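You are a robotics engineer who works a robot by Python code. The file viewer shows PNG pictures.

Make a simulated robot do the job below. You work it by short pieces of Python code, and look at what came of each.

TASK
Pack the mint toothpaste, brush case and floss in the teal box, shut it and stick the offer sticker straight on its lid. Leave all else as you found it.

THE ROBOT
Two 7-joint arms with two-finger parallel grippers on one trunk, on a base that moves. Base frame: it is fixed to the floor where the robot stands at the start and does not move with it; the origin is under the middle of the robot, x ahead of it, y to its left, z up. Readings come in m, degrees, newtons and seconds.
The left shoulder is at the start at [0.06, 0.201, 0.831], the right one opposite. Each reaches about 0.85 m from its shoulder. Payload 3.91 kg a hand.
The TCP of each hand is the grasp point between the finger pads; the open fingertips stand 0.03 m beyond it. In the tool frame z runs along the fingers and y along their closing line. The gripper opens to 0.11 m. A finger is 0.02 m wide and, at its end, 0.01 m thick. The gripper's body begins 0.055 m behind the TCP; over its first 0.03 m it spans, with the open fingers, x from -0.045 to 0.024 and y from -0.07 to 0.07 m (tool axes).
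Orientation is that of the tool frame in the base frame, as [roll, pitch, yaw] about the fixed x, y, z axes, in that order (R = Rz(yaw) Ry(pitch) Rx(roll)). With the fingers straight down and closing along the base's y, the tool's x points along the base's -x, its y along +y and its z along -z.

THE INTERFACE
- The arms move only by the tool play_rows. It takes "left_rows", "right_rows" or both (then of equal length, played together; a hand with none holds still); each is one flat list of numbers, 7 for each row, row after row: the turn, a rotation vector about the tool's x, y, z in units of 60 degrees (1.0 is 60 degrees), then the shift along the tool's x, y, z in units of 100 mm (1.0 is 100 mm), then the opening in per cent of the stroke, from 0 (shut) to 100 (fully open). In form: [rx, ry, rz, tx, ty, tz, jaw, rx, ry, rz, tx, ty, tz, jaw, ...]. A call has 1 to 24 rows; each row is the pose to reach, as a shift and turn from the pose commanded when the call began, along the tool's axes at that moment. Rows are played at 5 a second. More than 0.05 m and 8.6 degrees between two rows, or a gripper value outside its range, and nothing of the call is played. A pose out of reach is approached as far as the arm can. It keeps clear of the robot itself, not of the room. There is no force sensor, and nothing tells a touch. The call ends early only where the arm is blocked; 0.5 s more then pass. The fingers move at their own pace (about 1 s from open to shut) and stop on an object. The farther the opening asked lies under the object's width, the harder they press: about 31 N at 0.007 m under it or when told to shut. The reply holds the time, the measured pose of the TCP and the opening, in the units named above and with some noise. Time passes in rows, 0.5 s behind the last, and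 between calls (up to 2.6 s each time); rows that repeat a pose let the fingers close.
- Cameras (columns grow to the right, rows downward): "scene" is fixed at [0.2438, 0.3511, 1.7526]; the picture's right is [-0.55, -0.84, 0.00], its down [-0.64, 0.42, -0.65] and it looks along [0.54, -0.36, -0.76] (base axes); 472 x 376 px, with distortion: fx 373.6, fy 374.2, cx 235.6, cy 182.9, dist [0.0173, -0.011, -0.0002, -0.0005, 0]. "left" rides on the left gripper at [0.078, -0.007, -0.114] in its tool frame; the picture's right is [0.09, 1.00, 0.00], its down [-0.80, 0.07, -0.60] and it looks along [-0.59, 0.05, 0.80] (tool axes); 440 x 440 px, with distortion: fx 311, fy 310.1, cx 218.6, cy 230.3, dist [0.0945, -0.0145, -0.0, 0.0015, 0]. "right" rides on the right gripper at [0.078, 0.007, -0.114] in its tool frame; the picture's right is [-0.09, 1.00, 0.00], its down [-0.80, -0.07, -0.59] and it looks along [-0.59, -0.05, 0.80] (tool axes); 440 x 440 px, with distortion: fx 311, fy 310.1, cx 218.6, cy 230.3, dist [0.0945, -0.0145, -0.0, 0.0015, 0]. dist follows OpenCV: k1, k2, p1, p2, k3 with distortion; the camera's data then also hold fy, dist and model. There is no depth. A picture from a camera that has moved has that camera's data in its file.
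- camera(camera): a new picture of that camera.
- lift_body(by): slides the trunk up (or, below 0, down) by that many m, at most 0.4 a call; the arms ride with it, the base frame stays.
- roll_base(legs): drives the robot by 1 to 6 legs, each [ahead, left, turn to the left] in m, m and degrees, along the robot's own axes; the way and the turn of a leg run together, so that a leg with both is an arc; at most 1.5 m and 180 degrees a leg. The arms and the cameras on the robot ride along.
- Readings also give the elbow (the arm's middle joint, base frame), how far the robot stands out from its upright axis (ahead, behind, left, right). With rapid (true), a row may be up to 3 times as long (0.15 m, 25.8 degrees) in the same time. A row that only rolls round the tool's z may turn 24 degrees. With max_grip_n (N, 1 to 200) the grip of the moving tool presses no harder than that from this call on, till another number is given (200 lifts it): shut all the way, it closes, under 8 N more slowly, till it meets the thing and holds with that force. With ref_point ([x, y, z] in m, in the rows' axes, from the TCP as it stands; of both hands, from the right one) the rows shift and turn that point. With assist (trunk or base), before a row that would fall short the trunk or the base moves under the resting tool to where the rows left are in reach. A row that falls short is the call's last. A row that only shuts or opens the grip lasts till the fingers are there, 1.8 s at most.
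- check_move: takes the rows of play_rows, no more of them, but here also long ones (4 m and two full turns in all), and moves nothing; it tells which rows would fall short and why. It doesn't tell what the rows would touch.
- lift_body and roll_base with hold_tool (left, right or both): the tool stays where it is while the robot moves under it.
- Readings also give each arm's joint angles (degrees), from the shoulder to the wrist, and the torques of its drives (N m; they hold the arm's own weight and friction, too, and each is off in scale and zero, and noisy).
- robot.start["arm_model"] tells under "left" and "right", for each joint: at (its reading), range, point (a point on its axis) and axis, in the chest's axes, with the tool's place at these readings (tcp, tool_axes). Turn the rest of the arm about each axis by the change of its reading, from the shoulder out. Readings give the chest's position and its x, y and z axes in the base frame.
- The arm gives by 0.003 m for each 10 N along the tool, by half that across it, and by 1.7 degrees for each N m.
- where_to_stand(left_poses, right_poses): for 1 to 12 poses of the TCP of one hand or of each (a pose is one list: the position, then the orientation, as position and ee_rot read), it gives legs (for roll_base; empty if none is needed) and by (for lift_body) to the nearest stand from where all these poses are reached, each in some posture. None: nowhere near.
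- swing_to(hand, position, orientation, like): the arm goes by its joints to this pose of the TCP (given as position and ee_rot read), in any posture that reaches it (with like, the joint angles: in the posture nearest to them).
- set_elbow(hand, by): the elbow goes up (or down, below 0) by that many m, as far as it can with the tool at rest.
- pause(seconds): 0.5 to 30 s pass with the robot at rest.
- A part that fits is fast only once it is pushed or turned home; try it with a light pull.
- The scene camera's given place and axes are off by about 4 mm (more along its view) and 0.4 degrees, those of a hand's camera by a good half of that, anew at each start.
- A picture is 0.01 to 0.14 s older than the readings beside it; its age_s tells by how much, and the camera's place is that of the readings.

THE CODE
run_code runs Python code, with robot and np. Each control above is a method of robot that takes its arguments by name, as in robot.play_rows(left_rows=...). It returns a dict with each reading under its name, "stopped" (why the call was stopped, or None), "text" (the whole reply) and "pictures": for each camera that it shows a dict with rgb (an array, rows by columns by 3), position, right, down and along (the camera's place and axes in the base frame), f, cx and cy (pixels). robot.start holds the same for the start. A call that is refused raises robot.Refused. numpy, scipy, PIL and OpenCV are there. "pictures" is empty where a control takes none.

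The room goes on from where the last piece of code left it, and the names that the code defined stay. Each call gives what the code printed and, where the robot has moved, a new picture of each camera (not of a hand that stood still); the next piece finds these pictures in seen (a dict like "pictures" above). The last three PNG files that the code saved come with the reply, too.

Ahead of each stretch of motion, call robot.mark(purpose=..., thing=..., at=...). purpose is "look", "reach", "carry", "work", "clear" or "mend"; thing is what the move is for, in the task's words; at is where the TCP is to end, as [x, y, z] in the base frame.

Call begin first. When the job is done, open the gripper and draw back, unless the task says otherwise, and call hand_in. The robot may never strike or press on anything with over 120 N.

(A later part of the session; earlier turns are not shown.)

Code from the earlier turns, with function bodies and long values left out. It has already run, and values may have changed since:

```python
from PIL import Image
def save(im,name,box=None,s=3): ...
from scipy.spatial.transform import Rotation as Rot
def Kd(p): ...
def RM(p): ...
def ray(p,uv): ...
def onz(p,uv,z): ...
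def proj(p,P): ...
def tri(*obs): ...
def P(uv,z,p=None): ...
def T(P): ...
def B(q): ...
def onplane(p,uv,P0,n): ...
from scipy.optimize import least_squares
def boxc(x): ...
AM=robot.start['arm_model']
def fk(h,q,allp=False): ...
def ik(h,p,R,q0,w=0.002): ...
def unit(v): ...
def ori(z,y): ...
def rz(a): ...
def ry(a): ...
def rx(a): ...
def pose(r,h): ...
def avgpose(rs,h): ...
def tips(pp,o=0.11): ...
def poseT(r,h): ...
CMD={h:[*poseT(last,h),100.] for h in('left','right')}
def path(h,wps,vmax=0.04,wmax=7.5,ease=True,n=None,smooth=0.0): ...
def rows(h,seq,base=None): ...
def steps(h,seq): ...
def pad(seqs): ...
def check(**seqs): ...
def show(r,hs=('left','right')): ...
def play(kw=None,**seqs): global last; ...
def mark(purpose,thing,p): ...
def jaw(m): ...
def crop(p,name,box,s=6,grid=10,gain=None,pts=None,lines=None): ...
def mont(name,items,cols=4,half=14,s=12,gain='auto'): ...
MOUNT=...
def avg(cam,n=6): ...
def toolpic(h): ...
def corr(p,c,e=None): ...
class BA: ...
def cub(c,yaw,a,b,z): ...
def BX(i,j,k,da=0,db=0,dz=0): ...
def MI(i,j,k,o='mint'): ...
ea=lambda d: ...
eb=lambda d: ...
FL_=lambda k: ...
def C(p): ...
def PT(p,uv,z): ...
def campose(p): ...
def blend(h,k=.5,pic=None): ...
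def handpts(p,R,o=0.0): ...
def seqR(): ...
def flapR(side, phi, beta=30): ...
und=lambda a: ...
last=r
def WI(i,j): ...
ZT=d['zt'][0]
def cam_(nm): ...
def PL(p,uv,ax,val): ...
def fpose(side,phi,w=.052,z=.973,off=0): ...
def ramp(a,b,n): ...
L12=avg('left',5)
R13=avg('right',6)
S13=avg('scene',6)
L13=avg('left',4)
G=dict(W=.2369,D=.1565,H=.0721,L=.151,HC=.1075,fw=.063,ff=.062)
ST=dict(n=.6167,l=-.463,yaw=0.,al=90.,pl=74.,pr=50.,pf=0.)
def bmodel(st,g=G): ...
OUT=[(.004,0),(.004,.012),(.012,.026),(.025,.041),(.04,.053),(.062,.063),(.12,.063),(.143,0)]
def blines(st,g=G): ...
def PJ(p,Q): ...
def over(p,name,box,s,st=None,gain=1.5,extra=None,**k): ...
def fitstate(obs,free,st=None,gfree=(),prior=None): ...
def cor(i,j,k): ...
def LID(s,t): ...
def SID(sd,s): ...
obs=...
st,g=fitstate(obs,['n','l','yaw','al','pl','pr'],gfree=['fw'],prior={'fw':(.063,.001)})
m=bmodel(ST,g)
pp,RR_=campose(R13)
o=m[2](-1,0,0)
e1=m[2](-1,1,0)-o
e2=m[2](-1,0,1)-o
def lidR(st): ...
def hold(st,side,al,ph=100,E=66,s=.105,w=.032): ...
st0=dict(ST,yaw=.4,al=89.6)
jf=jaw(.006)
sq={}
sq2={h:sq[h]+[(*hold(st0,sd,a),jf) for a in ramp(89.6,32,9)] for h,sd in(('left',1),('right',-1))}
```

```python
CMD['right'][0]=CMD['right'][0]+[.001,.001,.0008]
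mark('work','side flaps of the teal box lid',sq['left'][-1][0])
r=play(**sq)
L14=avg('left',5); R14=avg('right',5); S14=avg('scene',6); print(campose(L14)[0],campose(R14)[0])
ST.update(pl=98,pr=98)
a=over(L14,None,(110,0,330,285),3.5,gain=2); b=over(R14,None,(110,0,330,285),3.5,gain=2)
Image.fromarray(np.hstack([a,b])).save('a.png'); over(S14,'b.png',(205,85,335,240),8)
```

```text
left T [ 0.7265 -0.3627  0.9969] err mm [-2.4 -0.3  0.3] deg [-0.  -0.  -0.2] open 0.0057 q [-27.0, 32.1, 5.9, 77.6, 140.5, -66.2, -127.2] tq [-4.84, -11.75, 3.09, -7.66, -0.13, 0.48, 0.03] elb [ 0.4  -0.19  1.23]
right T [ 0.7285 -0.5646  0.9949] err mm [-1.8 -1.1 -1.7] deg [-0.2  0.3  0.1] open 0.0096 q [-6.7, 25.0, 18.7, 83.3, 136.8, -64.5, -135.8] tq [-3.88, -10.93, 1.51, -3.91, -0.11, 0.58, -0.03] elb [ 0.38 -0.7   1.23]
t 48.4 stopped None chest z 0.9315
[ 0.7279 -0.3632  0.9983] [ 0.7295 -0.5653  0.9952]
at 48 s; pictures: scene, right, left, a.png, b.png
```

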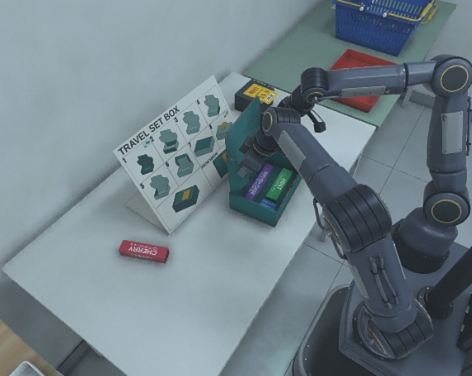

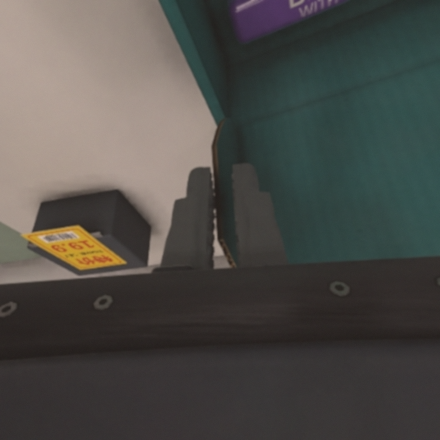

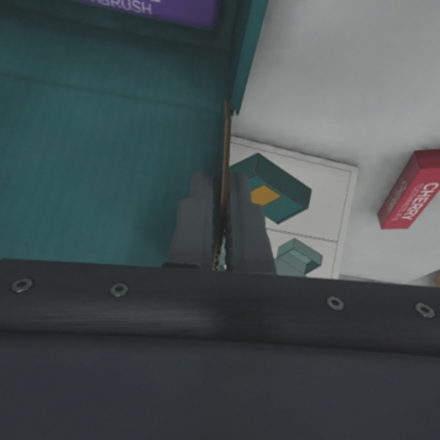

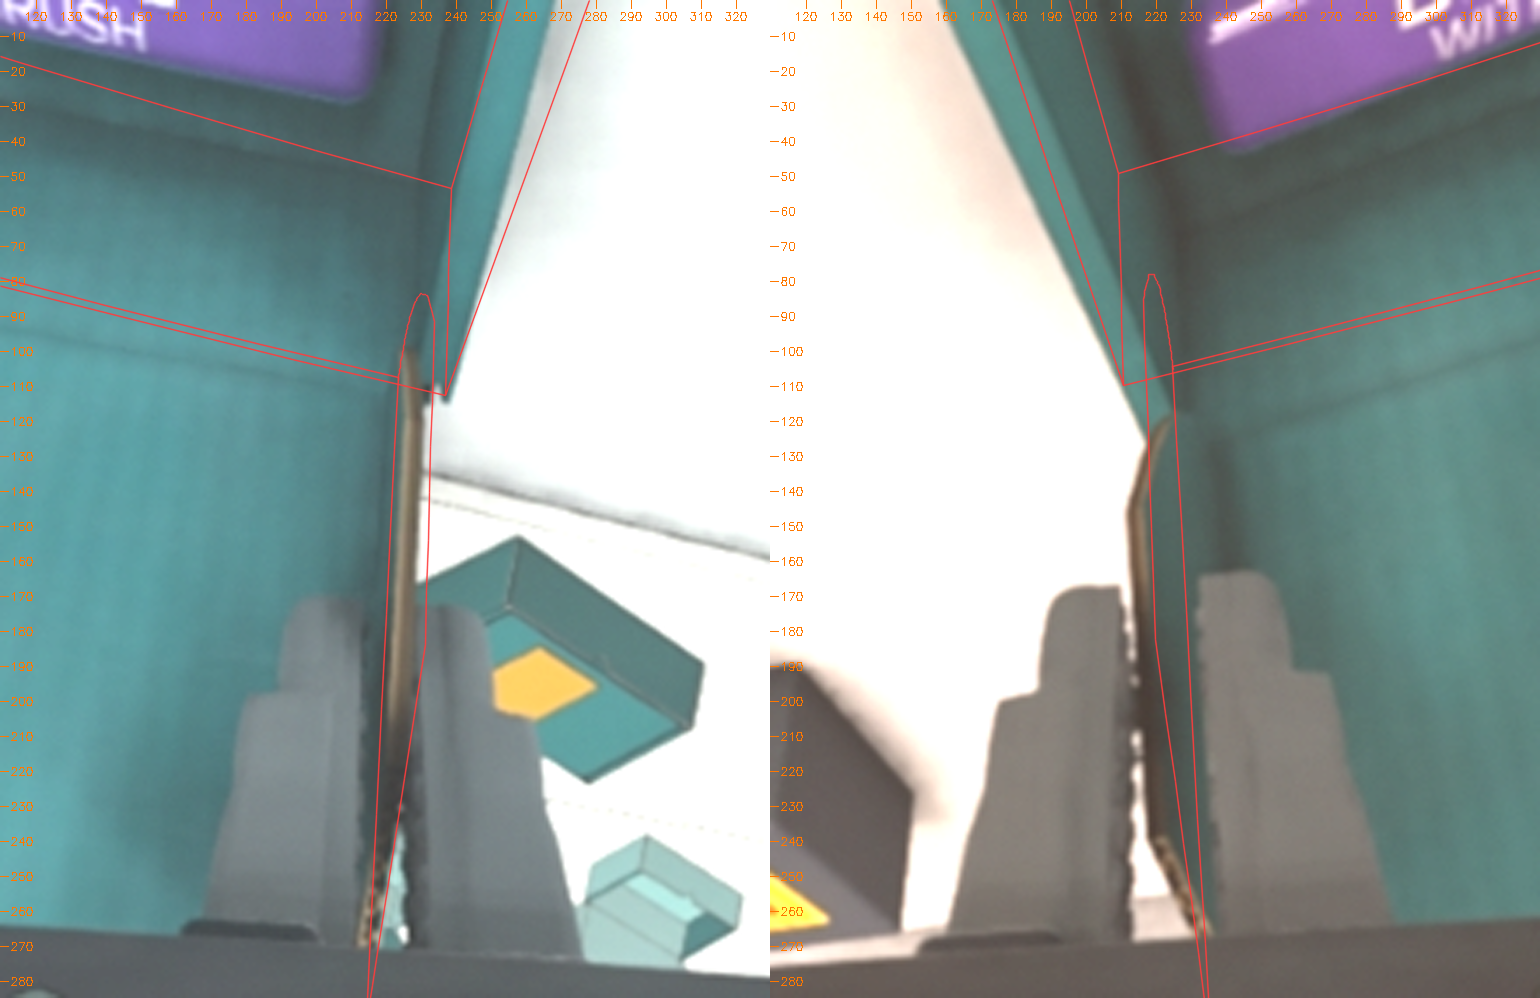

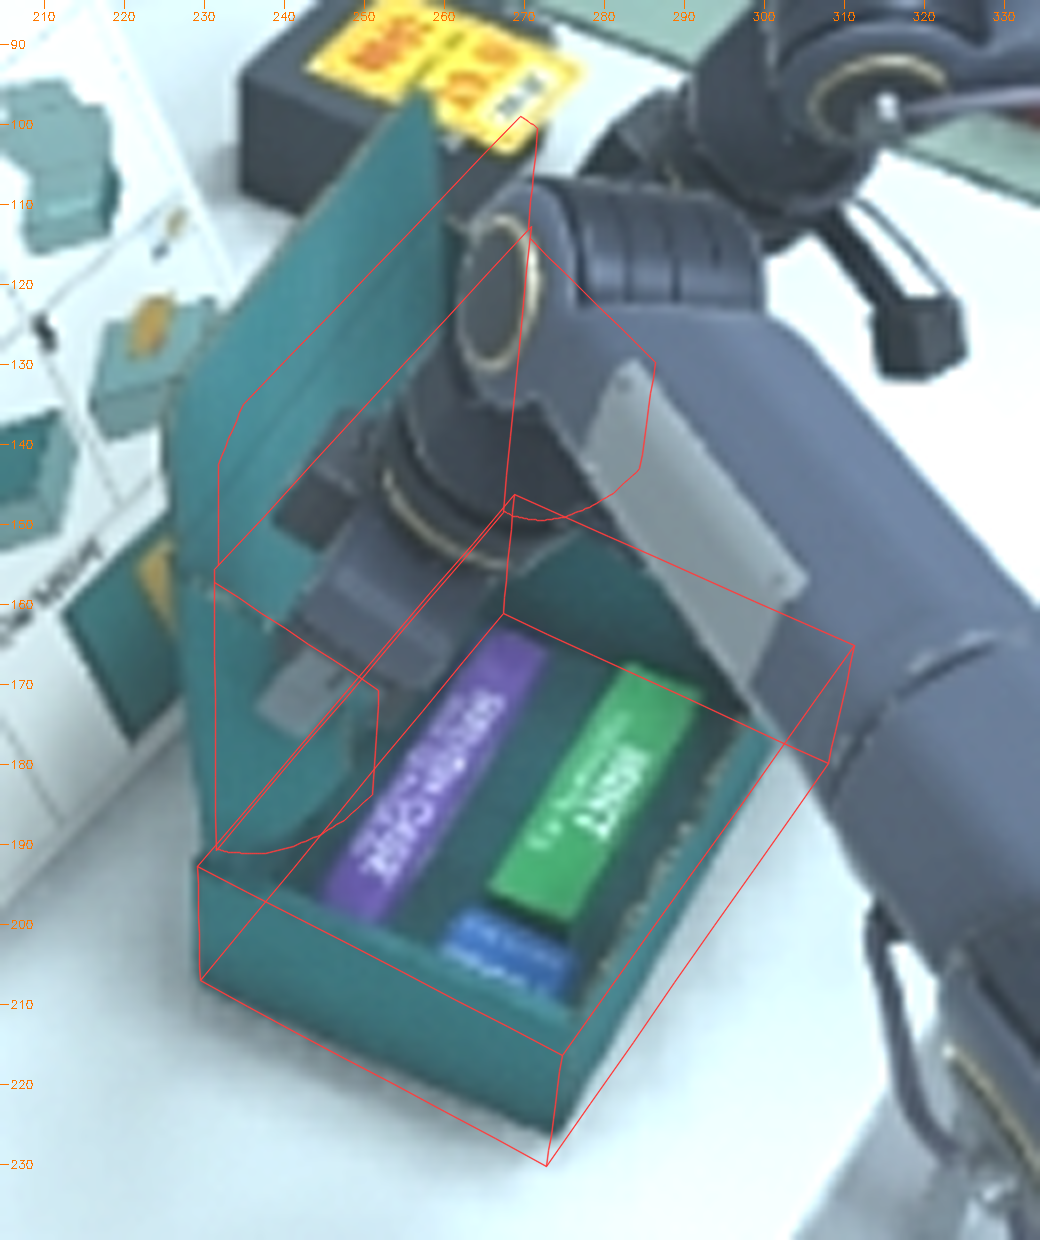

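```python
obs=[(S14,(274,226.6),cor(0,1,0)),(S14,(228.9,206.6),cor(1,1,0)),(S14,(275.2,212.6),cor(0,1,1)),(S14,(229,192),cor(1,1,1)),
 (L14,(237.8,114.5),cor(1,1,1)),(L14,(266,3),cor(0,1,1),cor(1,1,1)),(L14,(110,93.5),LID(0,-1),LID(0,1)),(L14,(215,110),LID(0,-1),LID(0,1)),
 (R14,(158,2),cor(0,-1,1),cor(1,-1,1)),(R14,(215,121),cor(0,-1,1),cor(1,-1,1)),(R14,(328,98),LID(0,-1),LID(0,1)),(R14,(245,123.5),LID(0,-1),LID(0,1)),
 (R14,(214,148),SID(-1,.065)),(R14,(220,239),SID(-1,.1202)),(L14,(227,120),SID(1,0),SID(1,.1)),(L14,(223.5,200),SID(1,0),SID(1,.1)),
 (R14,(237,145),LID(0,-1),LID(1,-1)),(S14,(225.3,155.5),lambda m,g:m[1](.1453,g['HC'])),(S14,(260.5,111.5),lambda m,g:m[1](.1453,-g['HC'])),
 (S14,(240,116.3),lambda m,g:m[3](.09,g['ff']),lambda m,g:m[3](-.09,g['ff']))]
st,g=fitstate(obs,['n','l','yaw','al','pl','pr'])
ST.update(st)
a=over(L14,None,(110,0,330,285),3.5,gain=2); b=over(R14,None,(110,0,330,285),3.5,gain=2)
Image.fromarray(np.hstack([a,b])).save('a.png'); over(S14,'b.png',(205,85,335,240),8)
def inflap(st,side,P):
    m=bmodel(st); o=m[2](side,0,0); e1=m[2](side,1,0)-o; e2=m[2](side,0,1)-o; return np.array([(P-o)@e1,(P-o)@e2,(P-o)@np.cross(e1,e2)])
for sd,pc in((1,L14),(-1,R14)):
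    p_,R_=campose(pc); print(sd,[inflap(ST,sd,p_+R_@np.array(q)) for q in([.01,0,.03],[-.01,0,.03],[.01,0,0],[-.01,0,0])])
```

```text
{'n': 0.6291, 'l': -0.4767, 'yaw': 5.9666, 'al': 94.9394, 'pl': 93.9456, 'pr': 92.2692, 'pf': 0.0} {} res [ 0.2 -0.1 -0.4  0.5  1.3 -0.  -1.1  0.9 -0.4  0.6 -0.4  0.2 -0.1  0.7  0.1 -0.2 -0.6 -0.3 -1.7 -0.1  0.1  0.3 -0.2 -0.6  0.6 -0.2 -1.2 -1.2  0.9]
1 [array([0.0892, 0.0502, 0.0013]), array([0.099 , 0.0328, 0.0012]), array([0.1154, 0.0649, 0.0011]), array([0.1252, 0.0475, 0.0009])]
-1 [array([ 0.0844,  0.0696, -0.0052]), array([ 0.0941,  0.0526, -0.0011]), array([ 0.1107,  0.0839, -0.0081]), array([ 0.1204,  0.0669, -0.0039])]
at 48 s; pictures: a.png, b.png
```

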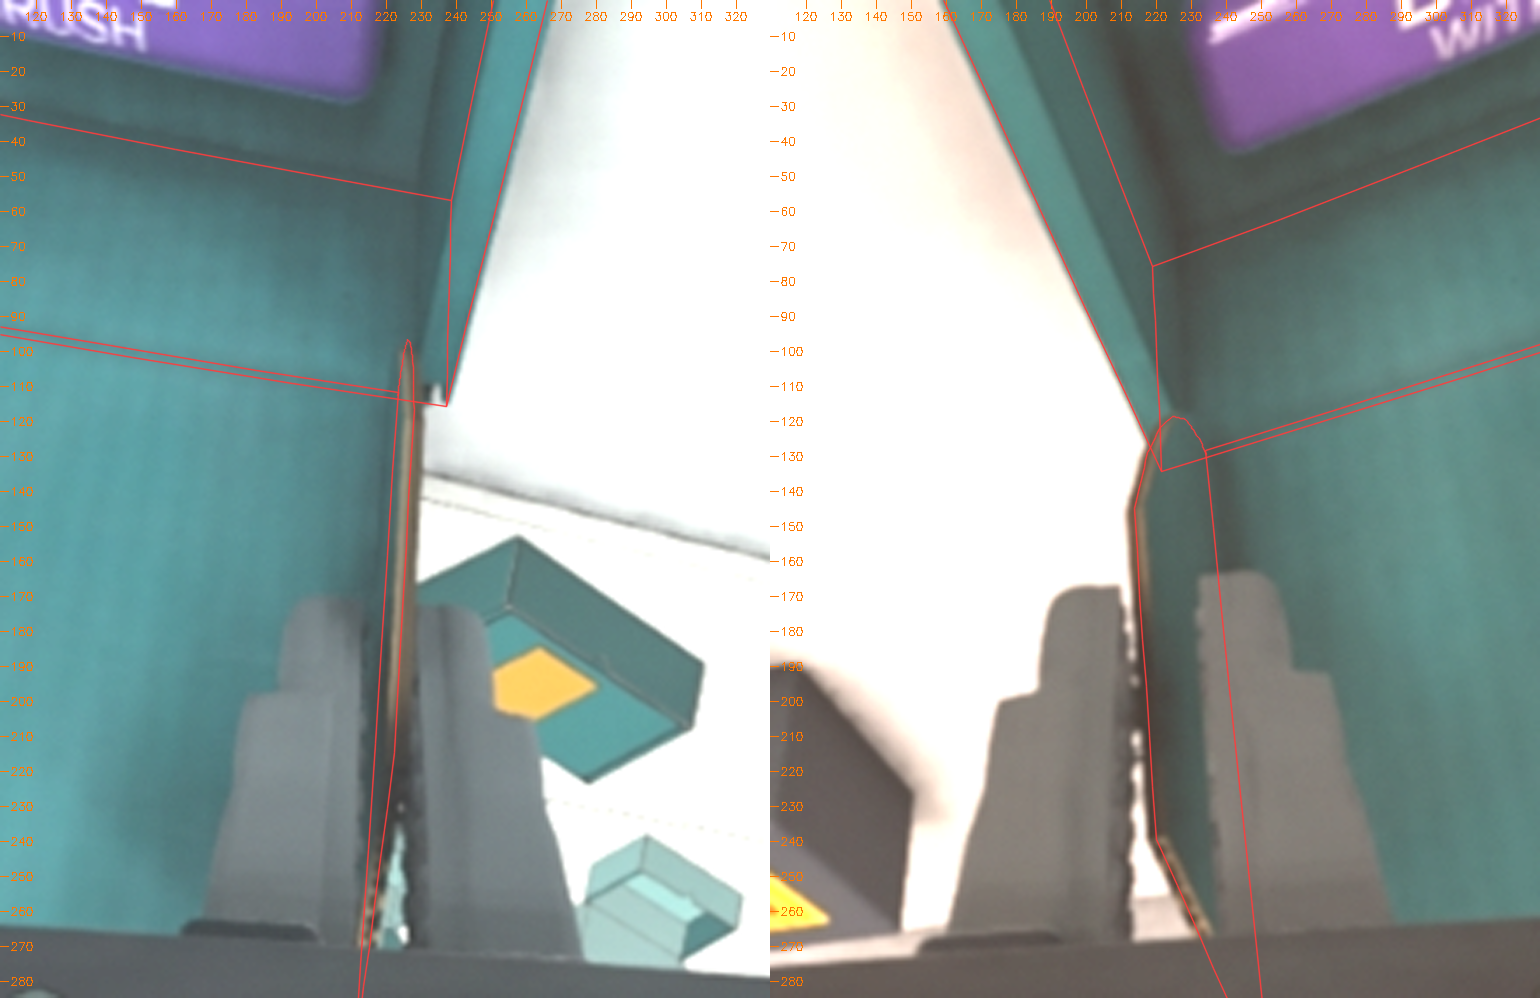

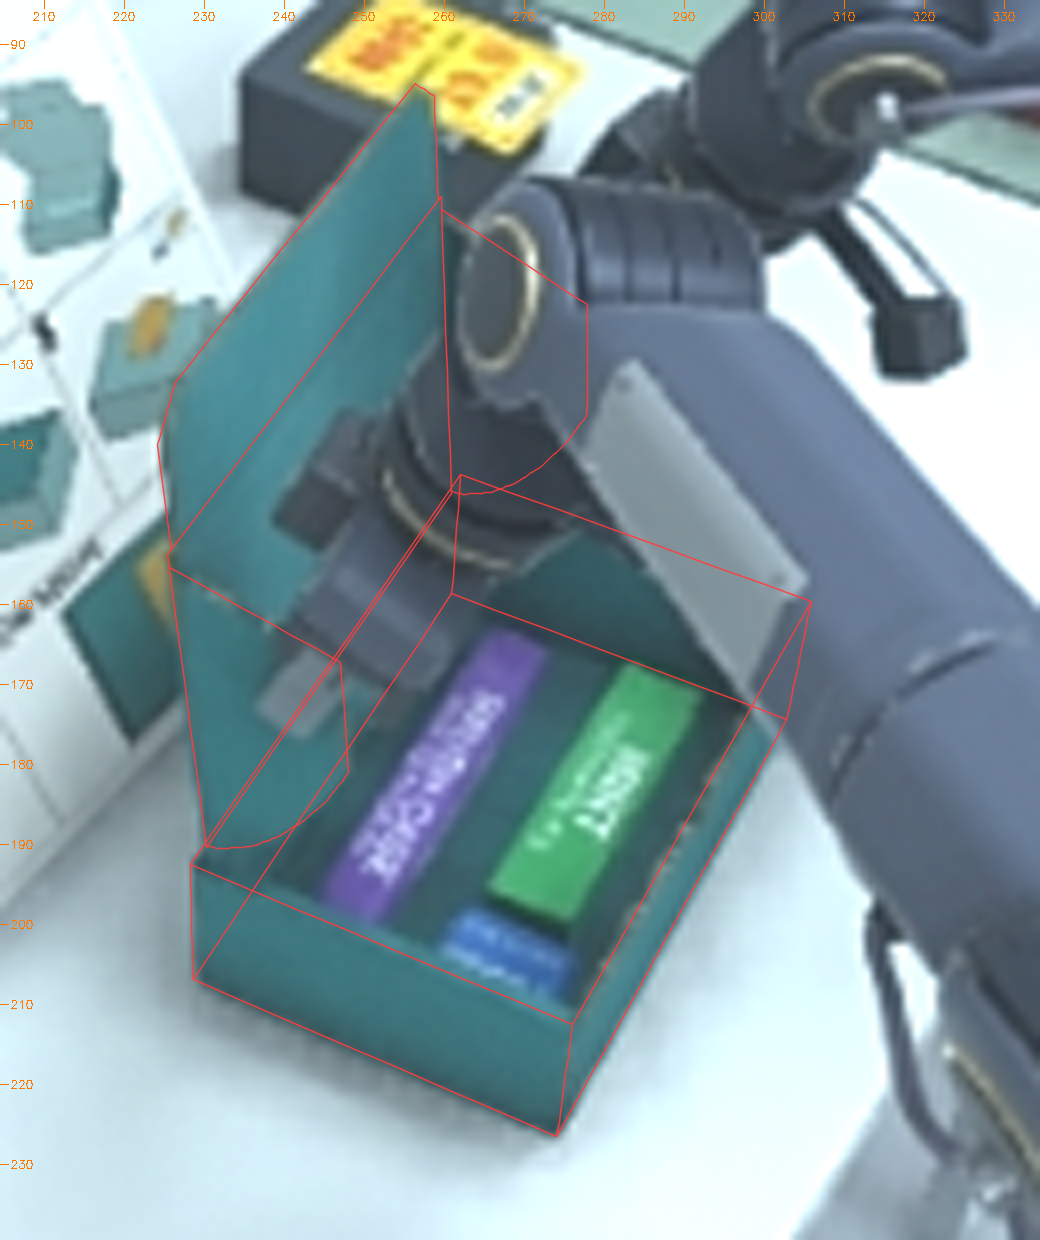

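```python
for h,pc in(('left',L14),('right',R14)): CMD[h][0]=campose(pc)[0]*.7+poseT(last,h)[0]*.3
HP={'left':dict(side=1,ph=97,E=61,s=.103,w=.0464),'right':dict(side=-1,ph=97,E=61,s=.099,w=.064)}
def hp(h,st,al,**k): return hold(st,al=al,**{**HP[h],**k})
stA=dict(ST); stB=dict(ST,n=.619,l=-.465,yaw=1.0)
def mix(a,b,u): return {k:a[k]+(b[k]-a[k])*u for k in a}
sq={}
for h in HP:
    p_,R_=hp(h,stA,stA['al']); print(h,p_-CMD[h][0],Rot.from_matrix(R_@CMD[h][1].T).as_rotvec(degrees=True))
    sq[h]=path(h,[(p_,R_,jf)],n=2)+[(p_,R_,0)]
us=ramp(0,1,10)
sq2={h:sq[h]+[(*hp(h,mix(stA,stB,u),95+(44-95)*u),0) for u in us] for h in HP}
check(**sq2)
for h in sq2:
    p_,R_,_=sq2[h][-1]; F,H=handpts(p_,R_,.003); print(h,p_,'finger zmin',F[:,2].min(),'cam',p_+R_@MOUNT[h][0],'wrist',p_-.205*R_[:,2])
```

```text
left [ 0.001  -0.0021  0.0006] [0.5969 0.4263 2.5425]
right [0.0023 0.     0.0009] [-0.641   0.3578  8.5906]
{'left': array([0.013, 5.725]), 'right': array([0.015, 5.725])} 13 rows
every row is in reach
left [ 0.6474 -0.3638  0.9173] finger zmin 0.8988135108135676 cam [ 0.5187 -0.3881  0.8727] wrist [ 0.4501 -0.3794  0.9709]
right [ 0.6416 -0.5631  0.9019] finger zmin 0.8834688654020769 cam [ 0.5122 -0.5434  0.8574] wrist [ 0.4439 -0.5545  0.9555]
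at 48 s; pictures: scene
```

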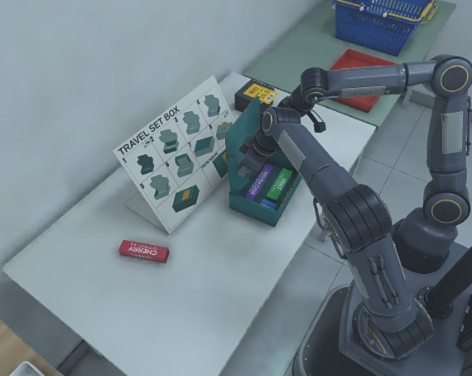

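```python
mark('work','side flaps of the teal box lid',sq['left'][-1][0])
r=play(dict(max_grip_n=8),**sq)
L15=avg('left',4); R15=avg('right',4); S15=avg('scene',5); print(campose(L15)[0],campose(R15)[0])
ST.update(pl=97,pr=97)
a=over(L15,None,(110,0,330,285),3.5,gain=2); b=over(R15,None,(110,0,330,285),3.5,gain=2)
Image.fromarray(np.hstack([a,b])).save('a.png'); over(S15,'b.png',(205,85,335,240),6)
```

```text
left T [ 0.7287 -0.3634  0.9966] err mm [ 0.3  1.7 -1.9] deg [ 0.2 -0.1  0. ] open 0.0025 q [-28.2, 33.4, 5.2, 75.9, 139.8, -68.4, -124.3] tq [-5.23, -10.46, 2.97, -6.94, 0.1, 0.43, 0.06] elb [ 0.4  -0.2   1.23]
right T [ 0.7305 -0.564   0.9946] err mm [-1.   1.  -1.4] deg [-0.1 -0.   0.1] open 0.0017 q [-3.4, 24.6, 21.3, 83.4, 138.8, -62.6, -146.1] tq [-4.04, -11.37, 1.62, -4.21, -0.21, 0.65, 0.04] elb [ 0.37 -0.71  1.22]
t 50.6 stopped None chest z 0.9316
[ 0.7299 -0.3656  0.9984] [ 0.7321 -0.5641  0.9945]
at 51 s; pictures: scene, right, left, a.png, b.png
```

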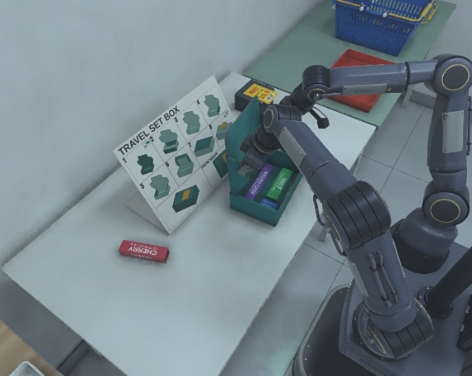

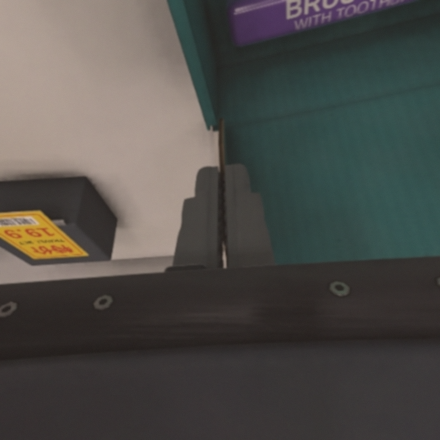

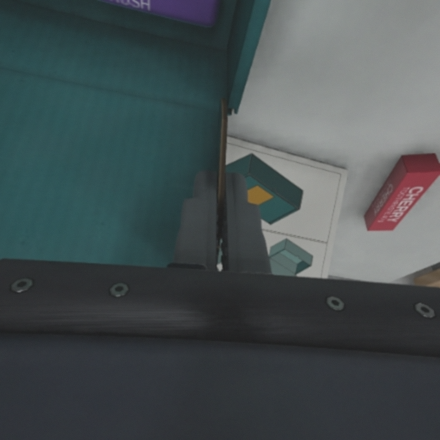

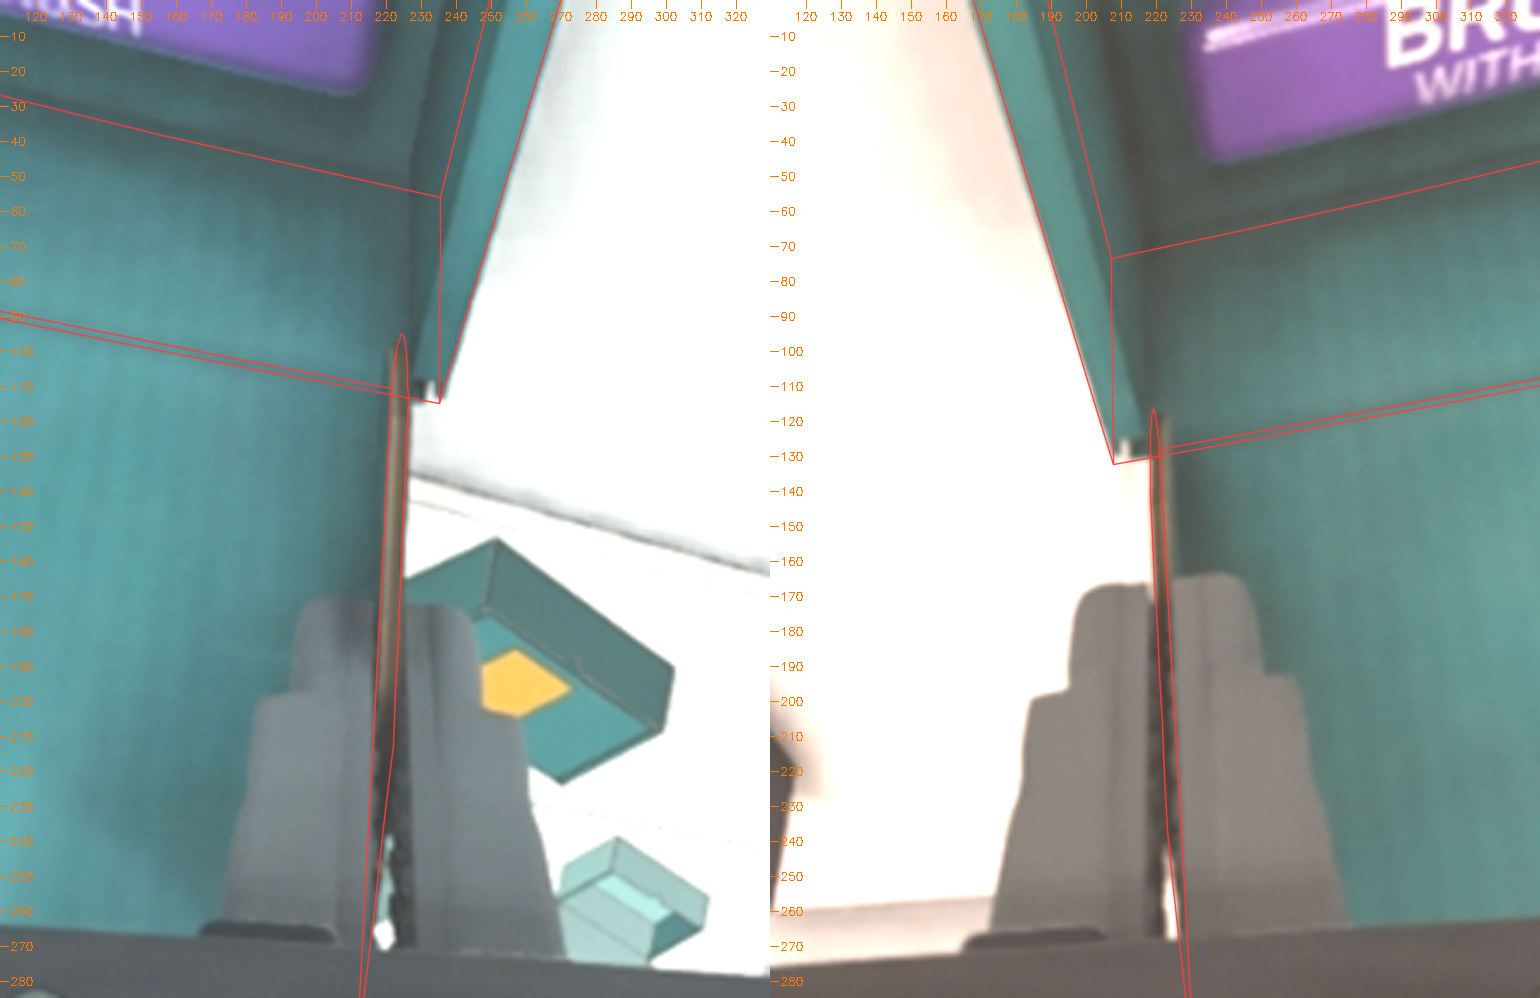

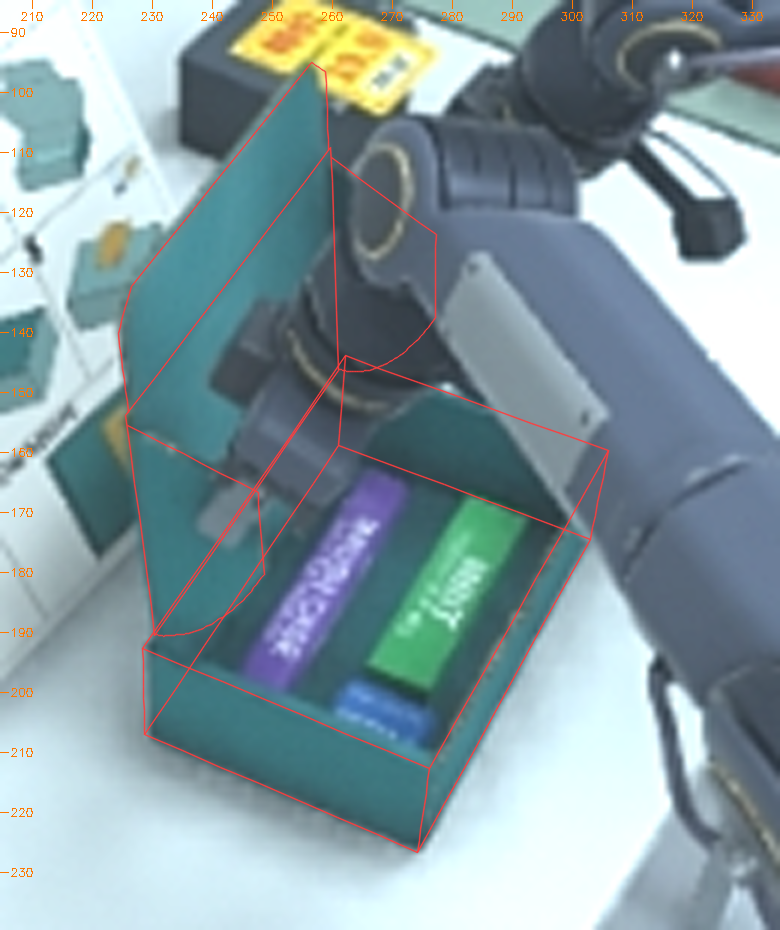

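```python
us=ramp(0,1,11)
sq={h:[(*hp(h,mix(stA,stB,u),95+(43-95)*u),0) for u in us] for h in HP}
mark('work','lid of the teal box',sq['left'][-1][0])
r=play(**sq)
L16=avg('left',5); R16=avg('right',5); S16=avg('scene',6); print(campose(L16)[0],campose(R16)[0])
ST.update(stB,al=43,pl=97,pr=97)
a=over(L16,None,(90,0,350,285),3,gain=2); b=over(R16,None,(90,0,350,285),3,gain=2)
Image.fromarray(np.hstack([a,b])).save('a.png'); over(S16,'b.png',(205,110,345,240),8)
```

```text
left T [ 0.6479 -0.3638  0.9153] err mm [1.3 0.1 0.2] deg [-0.  -0.1 -0.4] open 0.0029 q [-47.3, 35.3, -10.5, 130.9, 50.6, -64.5, -22.4] tq [-2.99, -6.75, 1.17, -3.63, 0.05, -0.07, 0.2] elb [ 0.37 -0.25  1.24]
right T [ 0.6401 -0.5644  0.9003] err mm [-1.  -1.2  0.7] deg [-0.3 -0.1  0.1] open 0.0023 q [-5.5, 26.6, 12.5, 141.6, 26.1, -68.8, -26.3] tq [-2.96, -9.07, 0.37, -1.59, -0.64, -1.28, 0.02] elb [ 0.39 -0.7   1.22]
t 53.2 stopped None chest z 0.9317
[ 0.6472 -0.3626  0.9162] [ 0.6405 -0.5641  0.9013]
at 53 s; pictures: scene, right, left, a.png, b.png
```

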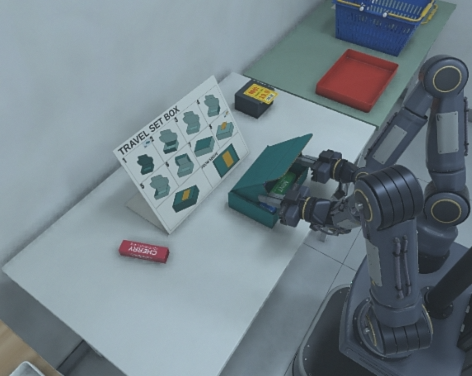

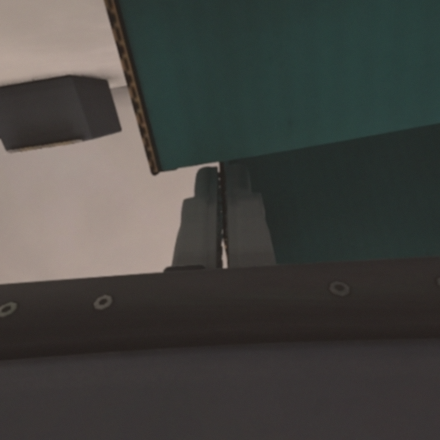

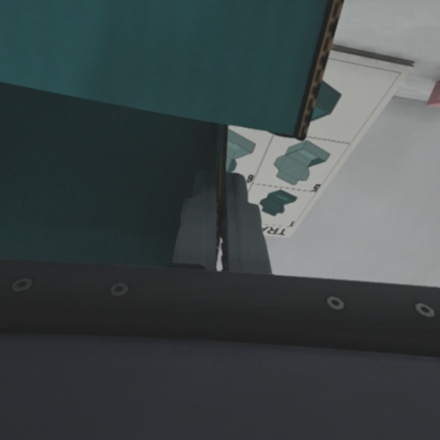

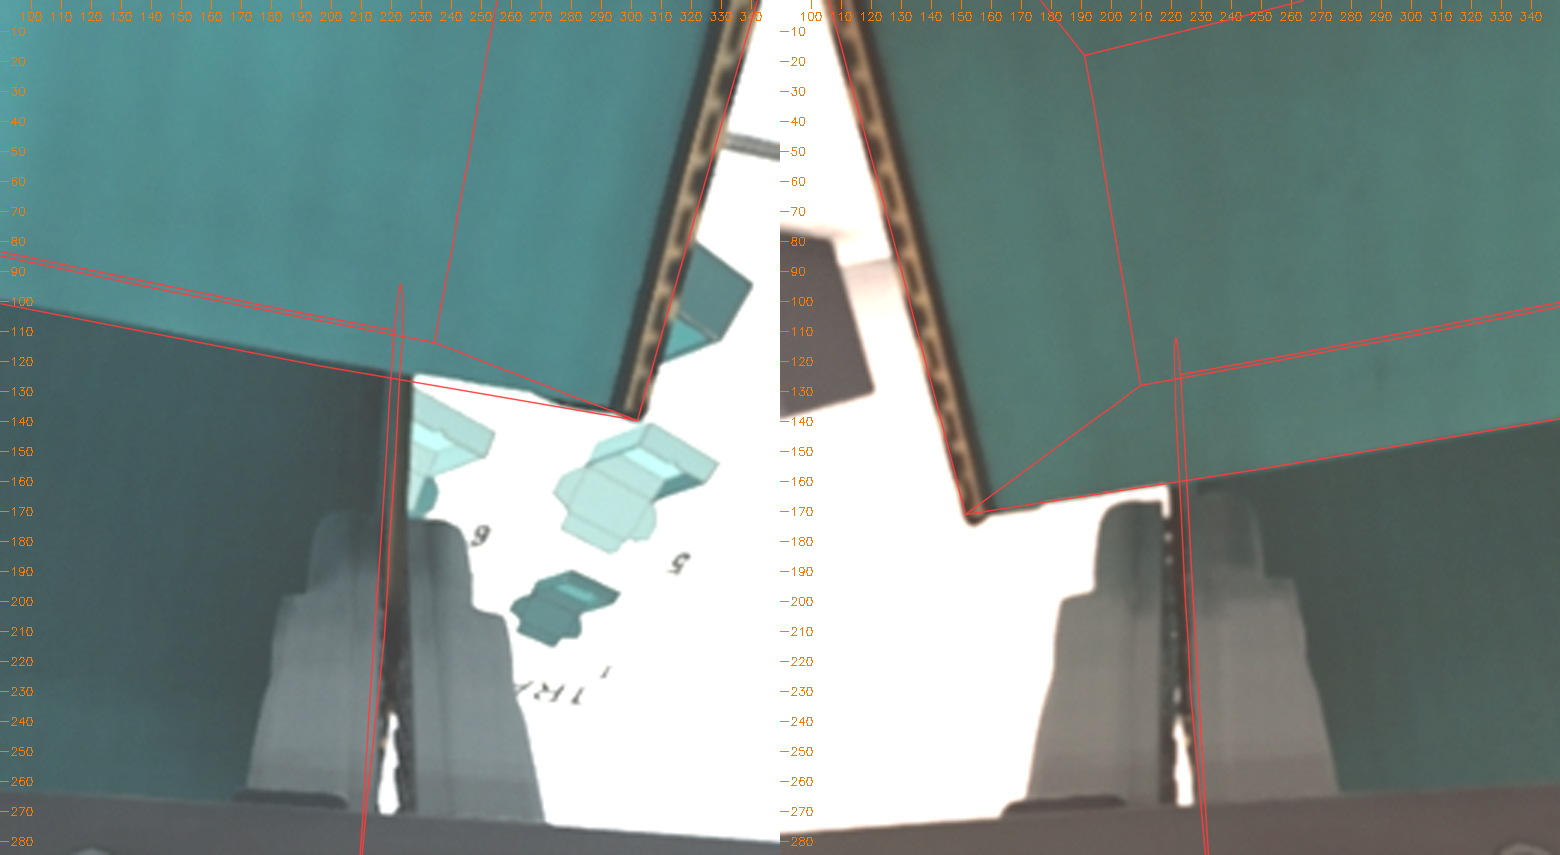

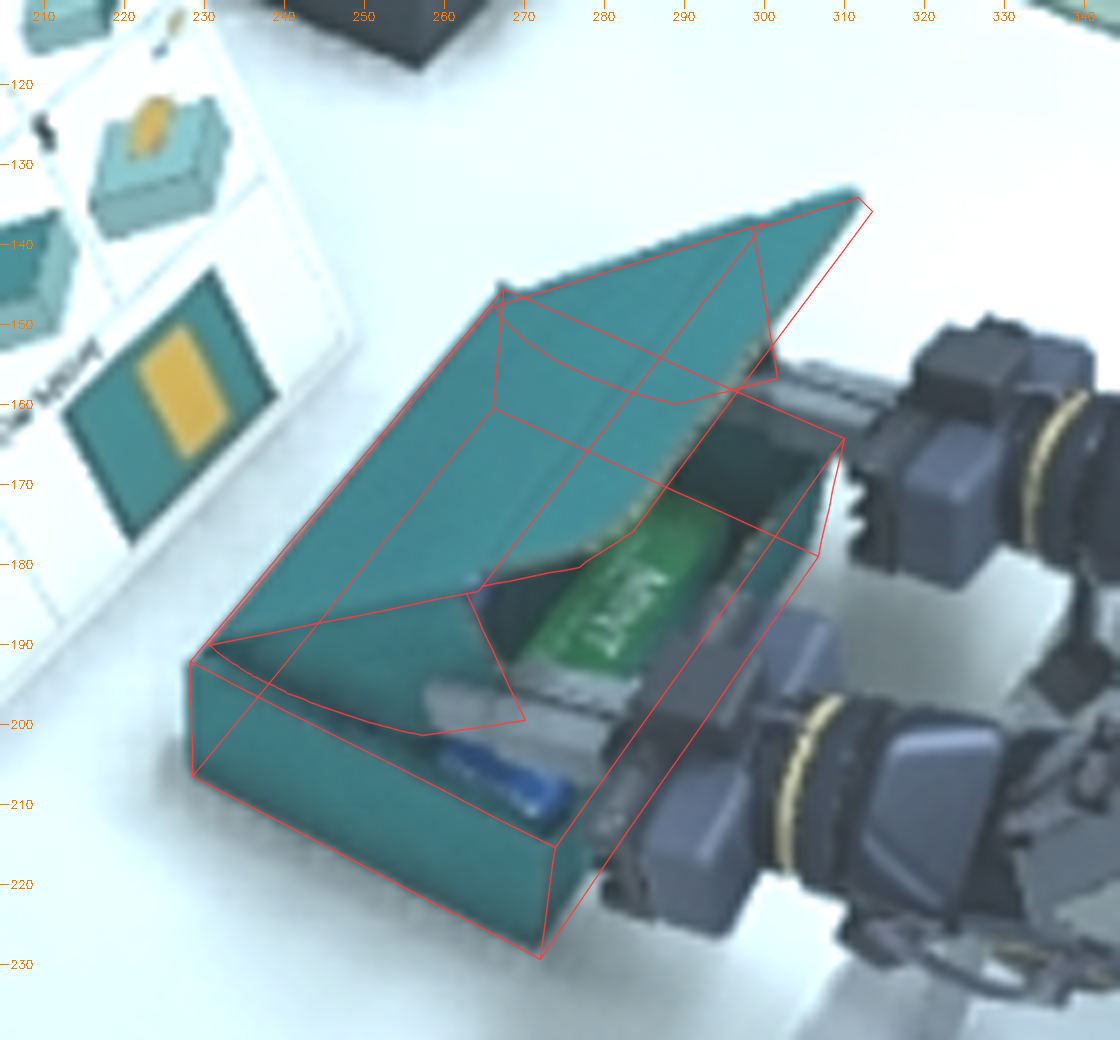

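```python
G['HC']=.1065
def FR(t,w): return lambda m,g:m[3](t,w if w is not None else g['ff'])
obs=[(S16,(271.7,229.3),cor(0,1,0)),(S16,(227.9,206.3),cor(1,1,0)),(S16,(228,191.7),cor(1,1,1)),(S16,(267.2,145),cor(1,-1,1)),
 (L16,(304,139),cor(0,1,1)),(L16,(343,2),cor(0,1,0),cor(0,1,1)),(R16,(152,173),cor(0,-1,1)),(R16,(105,2),cor(0,-1,0),cor(0,-1,1)),
 (S16,(262.5,182.5),lambda m,g:m[1](.1453,g['HC'])),(S16,(250,184.7),LID(0,1),LID(1,1)),(S16,(298,136.3),LID(0,-1),LID(1,-1)),
 (S16,(290,165),FR(.09,None),FR(-.09,None)),(S16,(308,140.5),FR(.09,None),FR(-.09,None)),(S16,(280,161.5),LID(1,1),LID(1,-1))]
st,g=fitstate(obs,['n','l','yaw','al','pf'],gfree=['ff'],prior={'pf':(1,2),'ff':(.062,.002)})
ST.update(st)
crop(S16,'a.png',(250,125,320,195),16,gain='auto',grid=5)
def track(h,seq,q0,chest):
    """joint path by damped least squares, table axes"""
    q=np.array(q0,float); out=[]; rg=np.array(AM[h]['range'])
    for p_,R_,_ in seq:
        for it in range(12):
            a,b,pts,ax=fk(h,q,True); J=np.vstack([np.cross(ax,a-pts).T,ax.T*.3])
            e=np.r_[p_-chest-a,Rot.from_matrix(R_@b.T).as_rotvec()*.3]; q=q+np.degrees(J.T@np.linalg.solve(J@J.T+1e-5*np.eye(6),e))*.6
        out.append(q.round(0))
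    return np.array(out)
CH=T(last['chest position']); print(CH)
def ffpose(st,al,pf,cam=1,tt=-.110,w=.03):
    q=dict(st,al=al,pf=pf); m=bmodel(q); dvec=m[3](0,1)-m[3](0,0); z=rz(st['yaw'])@[0,1.,0]; x=cam*dvec
    return m[3](tt,w),np.array([x,np.cross(z,x),z]).T
for cam in(1,-1):
    p0_,R0_=CMD['right'][:2]; pe,Re=ffpose(ST,36,0,cam,tt=-.155)
    s_=path('right',[(p0_-.025*R0_[:,2],R0_,10),(pe,Re,25)])+[(*ffpose(ST,36-6*u,85*u,cam),0) for u in np.linspace(0,1,9)]
    print(cam,len(s_)); print(track('right',s_,last['right_joint angles'],CH)[::3]); check(right=s_)
```

```text
{'n': 0.6189, 'l': -0.4647, 'yaw': 0.7565, 'al': 44.6722, 'pl': 97.0, 'pr': 97.0, 'pf': 1.0646} {'ff': 0.062} res [ 0.2  0.1  1.   0.2  0.3  0.6  0.7  1.  -0.7  0.4 -0.4 -0.1 -1.   0.7 -0.8 -0.3 -0.7 -1.   0.4 -0.4  0.5  0.   0. ]
[ 0.1762 -0.4112  0.9317]
1 29
[[  -7.   25.   13.  145.   28.  -71.  -26.]
 [   4.    8.   15.  141.   19.  -32.  -13.]
 [  33.    2.   32.  132.  -81.  -11.   91.]
 [  37.    6.   27.  121. -128.  -35.  144.]
 [  39.   14.   25.  109. -134.  -57.  159.]
 [  41.   24.   24.   99. -133.  -75.  170.]
 [  42.   32.   24.   92. -130.  -89.  181.]
 [  40.   34.   27.   98. -128.  -83.  169.]
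 [  44.   37.   32.   99. -132.  -80.  133.]
 [  48.   42.   37.   98. -136.  -76.  100.]]
{'right': array([ 0.045, 11.375])} 29 rows
every row is in reach
-1 27
[[  -7.   25.   13.  145.   28.  -71.  -26.]
 [   6.   23.    6.  147.  -11.  -71.  -22.]
 [  18.   22.   -1.  141.  -51.  -72.  -17.]
 [  23.   23.   -4.  128.  -80.  -77.  -10.]
 [  24.   26.   -5.  113. -100.  -86.   -6.]
 [  23.   30.   -4.   98. -115.  -96.   -4.]
 [  18.   31.   -2.   97. -117.  -94.   -6.]
 [  22.   32.    1.   99. -120.  -92.  -43.]
 [  25.   35.    5.   99. -122.  -89.  -79.]]
{'right': array([ 0.045, 11.375])} 27 rows
every row is in reach
at 53 s; pictures: scene, a.png
```

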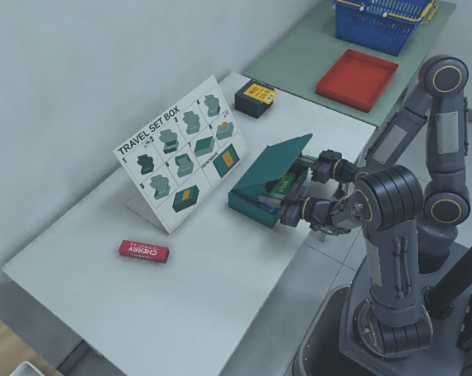

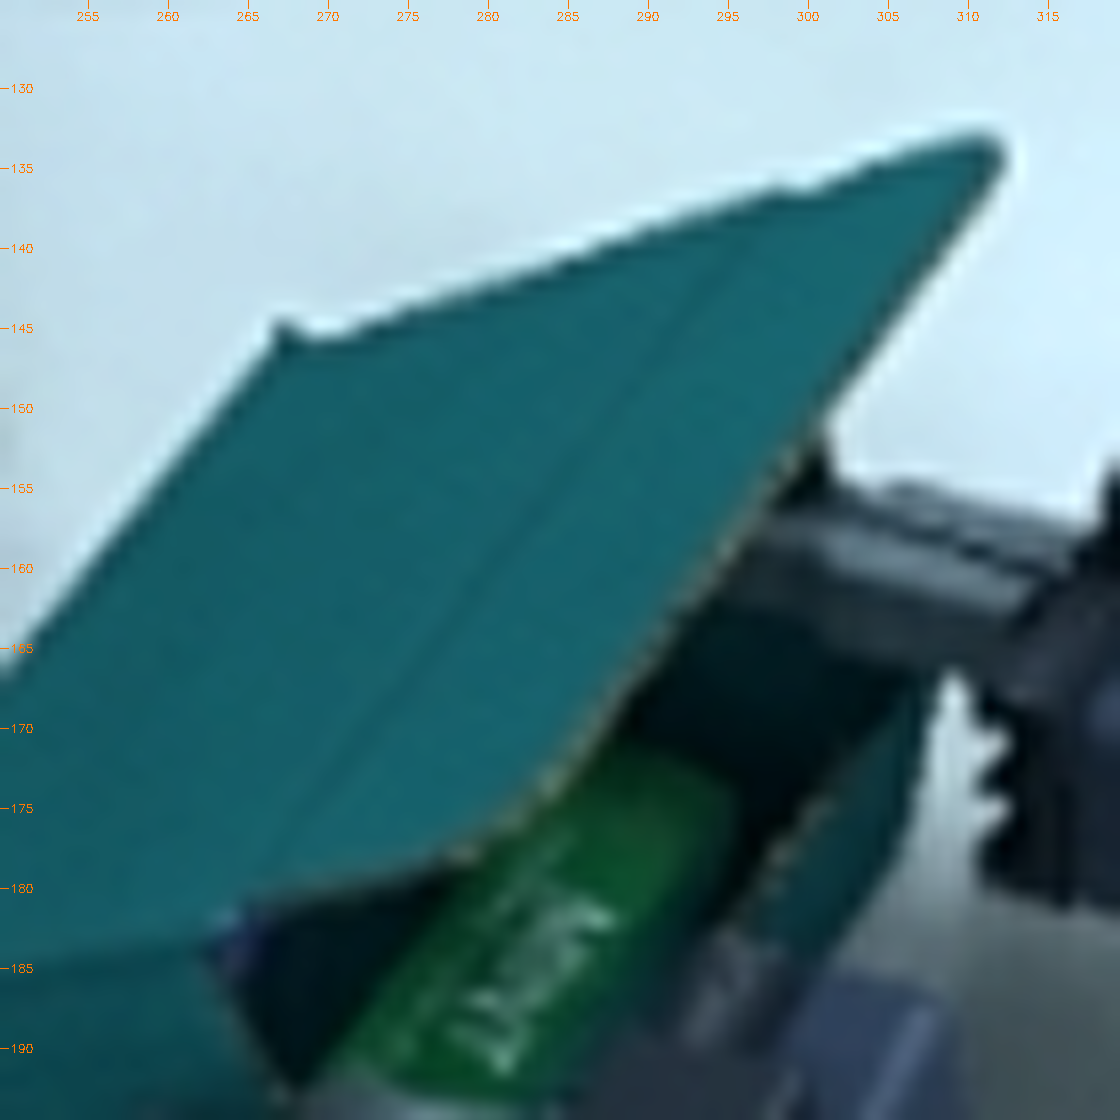

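```python
from scipy.spatial import cKDTree
from matplotlib.path import Path as MP
```

```text
Traceback (most recent call last):
  File "code49", line 3, in <module>
    from matplotlib.path import Path as MP
ModuleNotFoundError: No module named 'matplotlib'
at 53 s; pictures: none, as the robot has not moved
```

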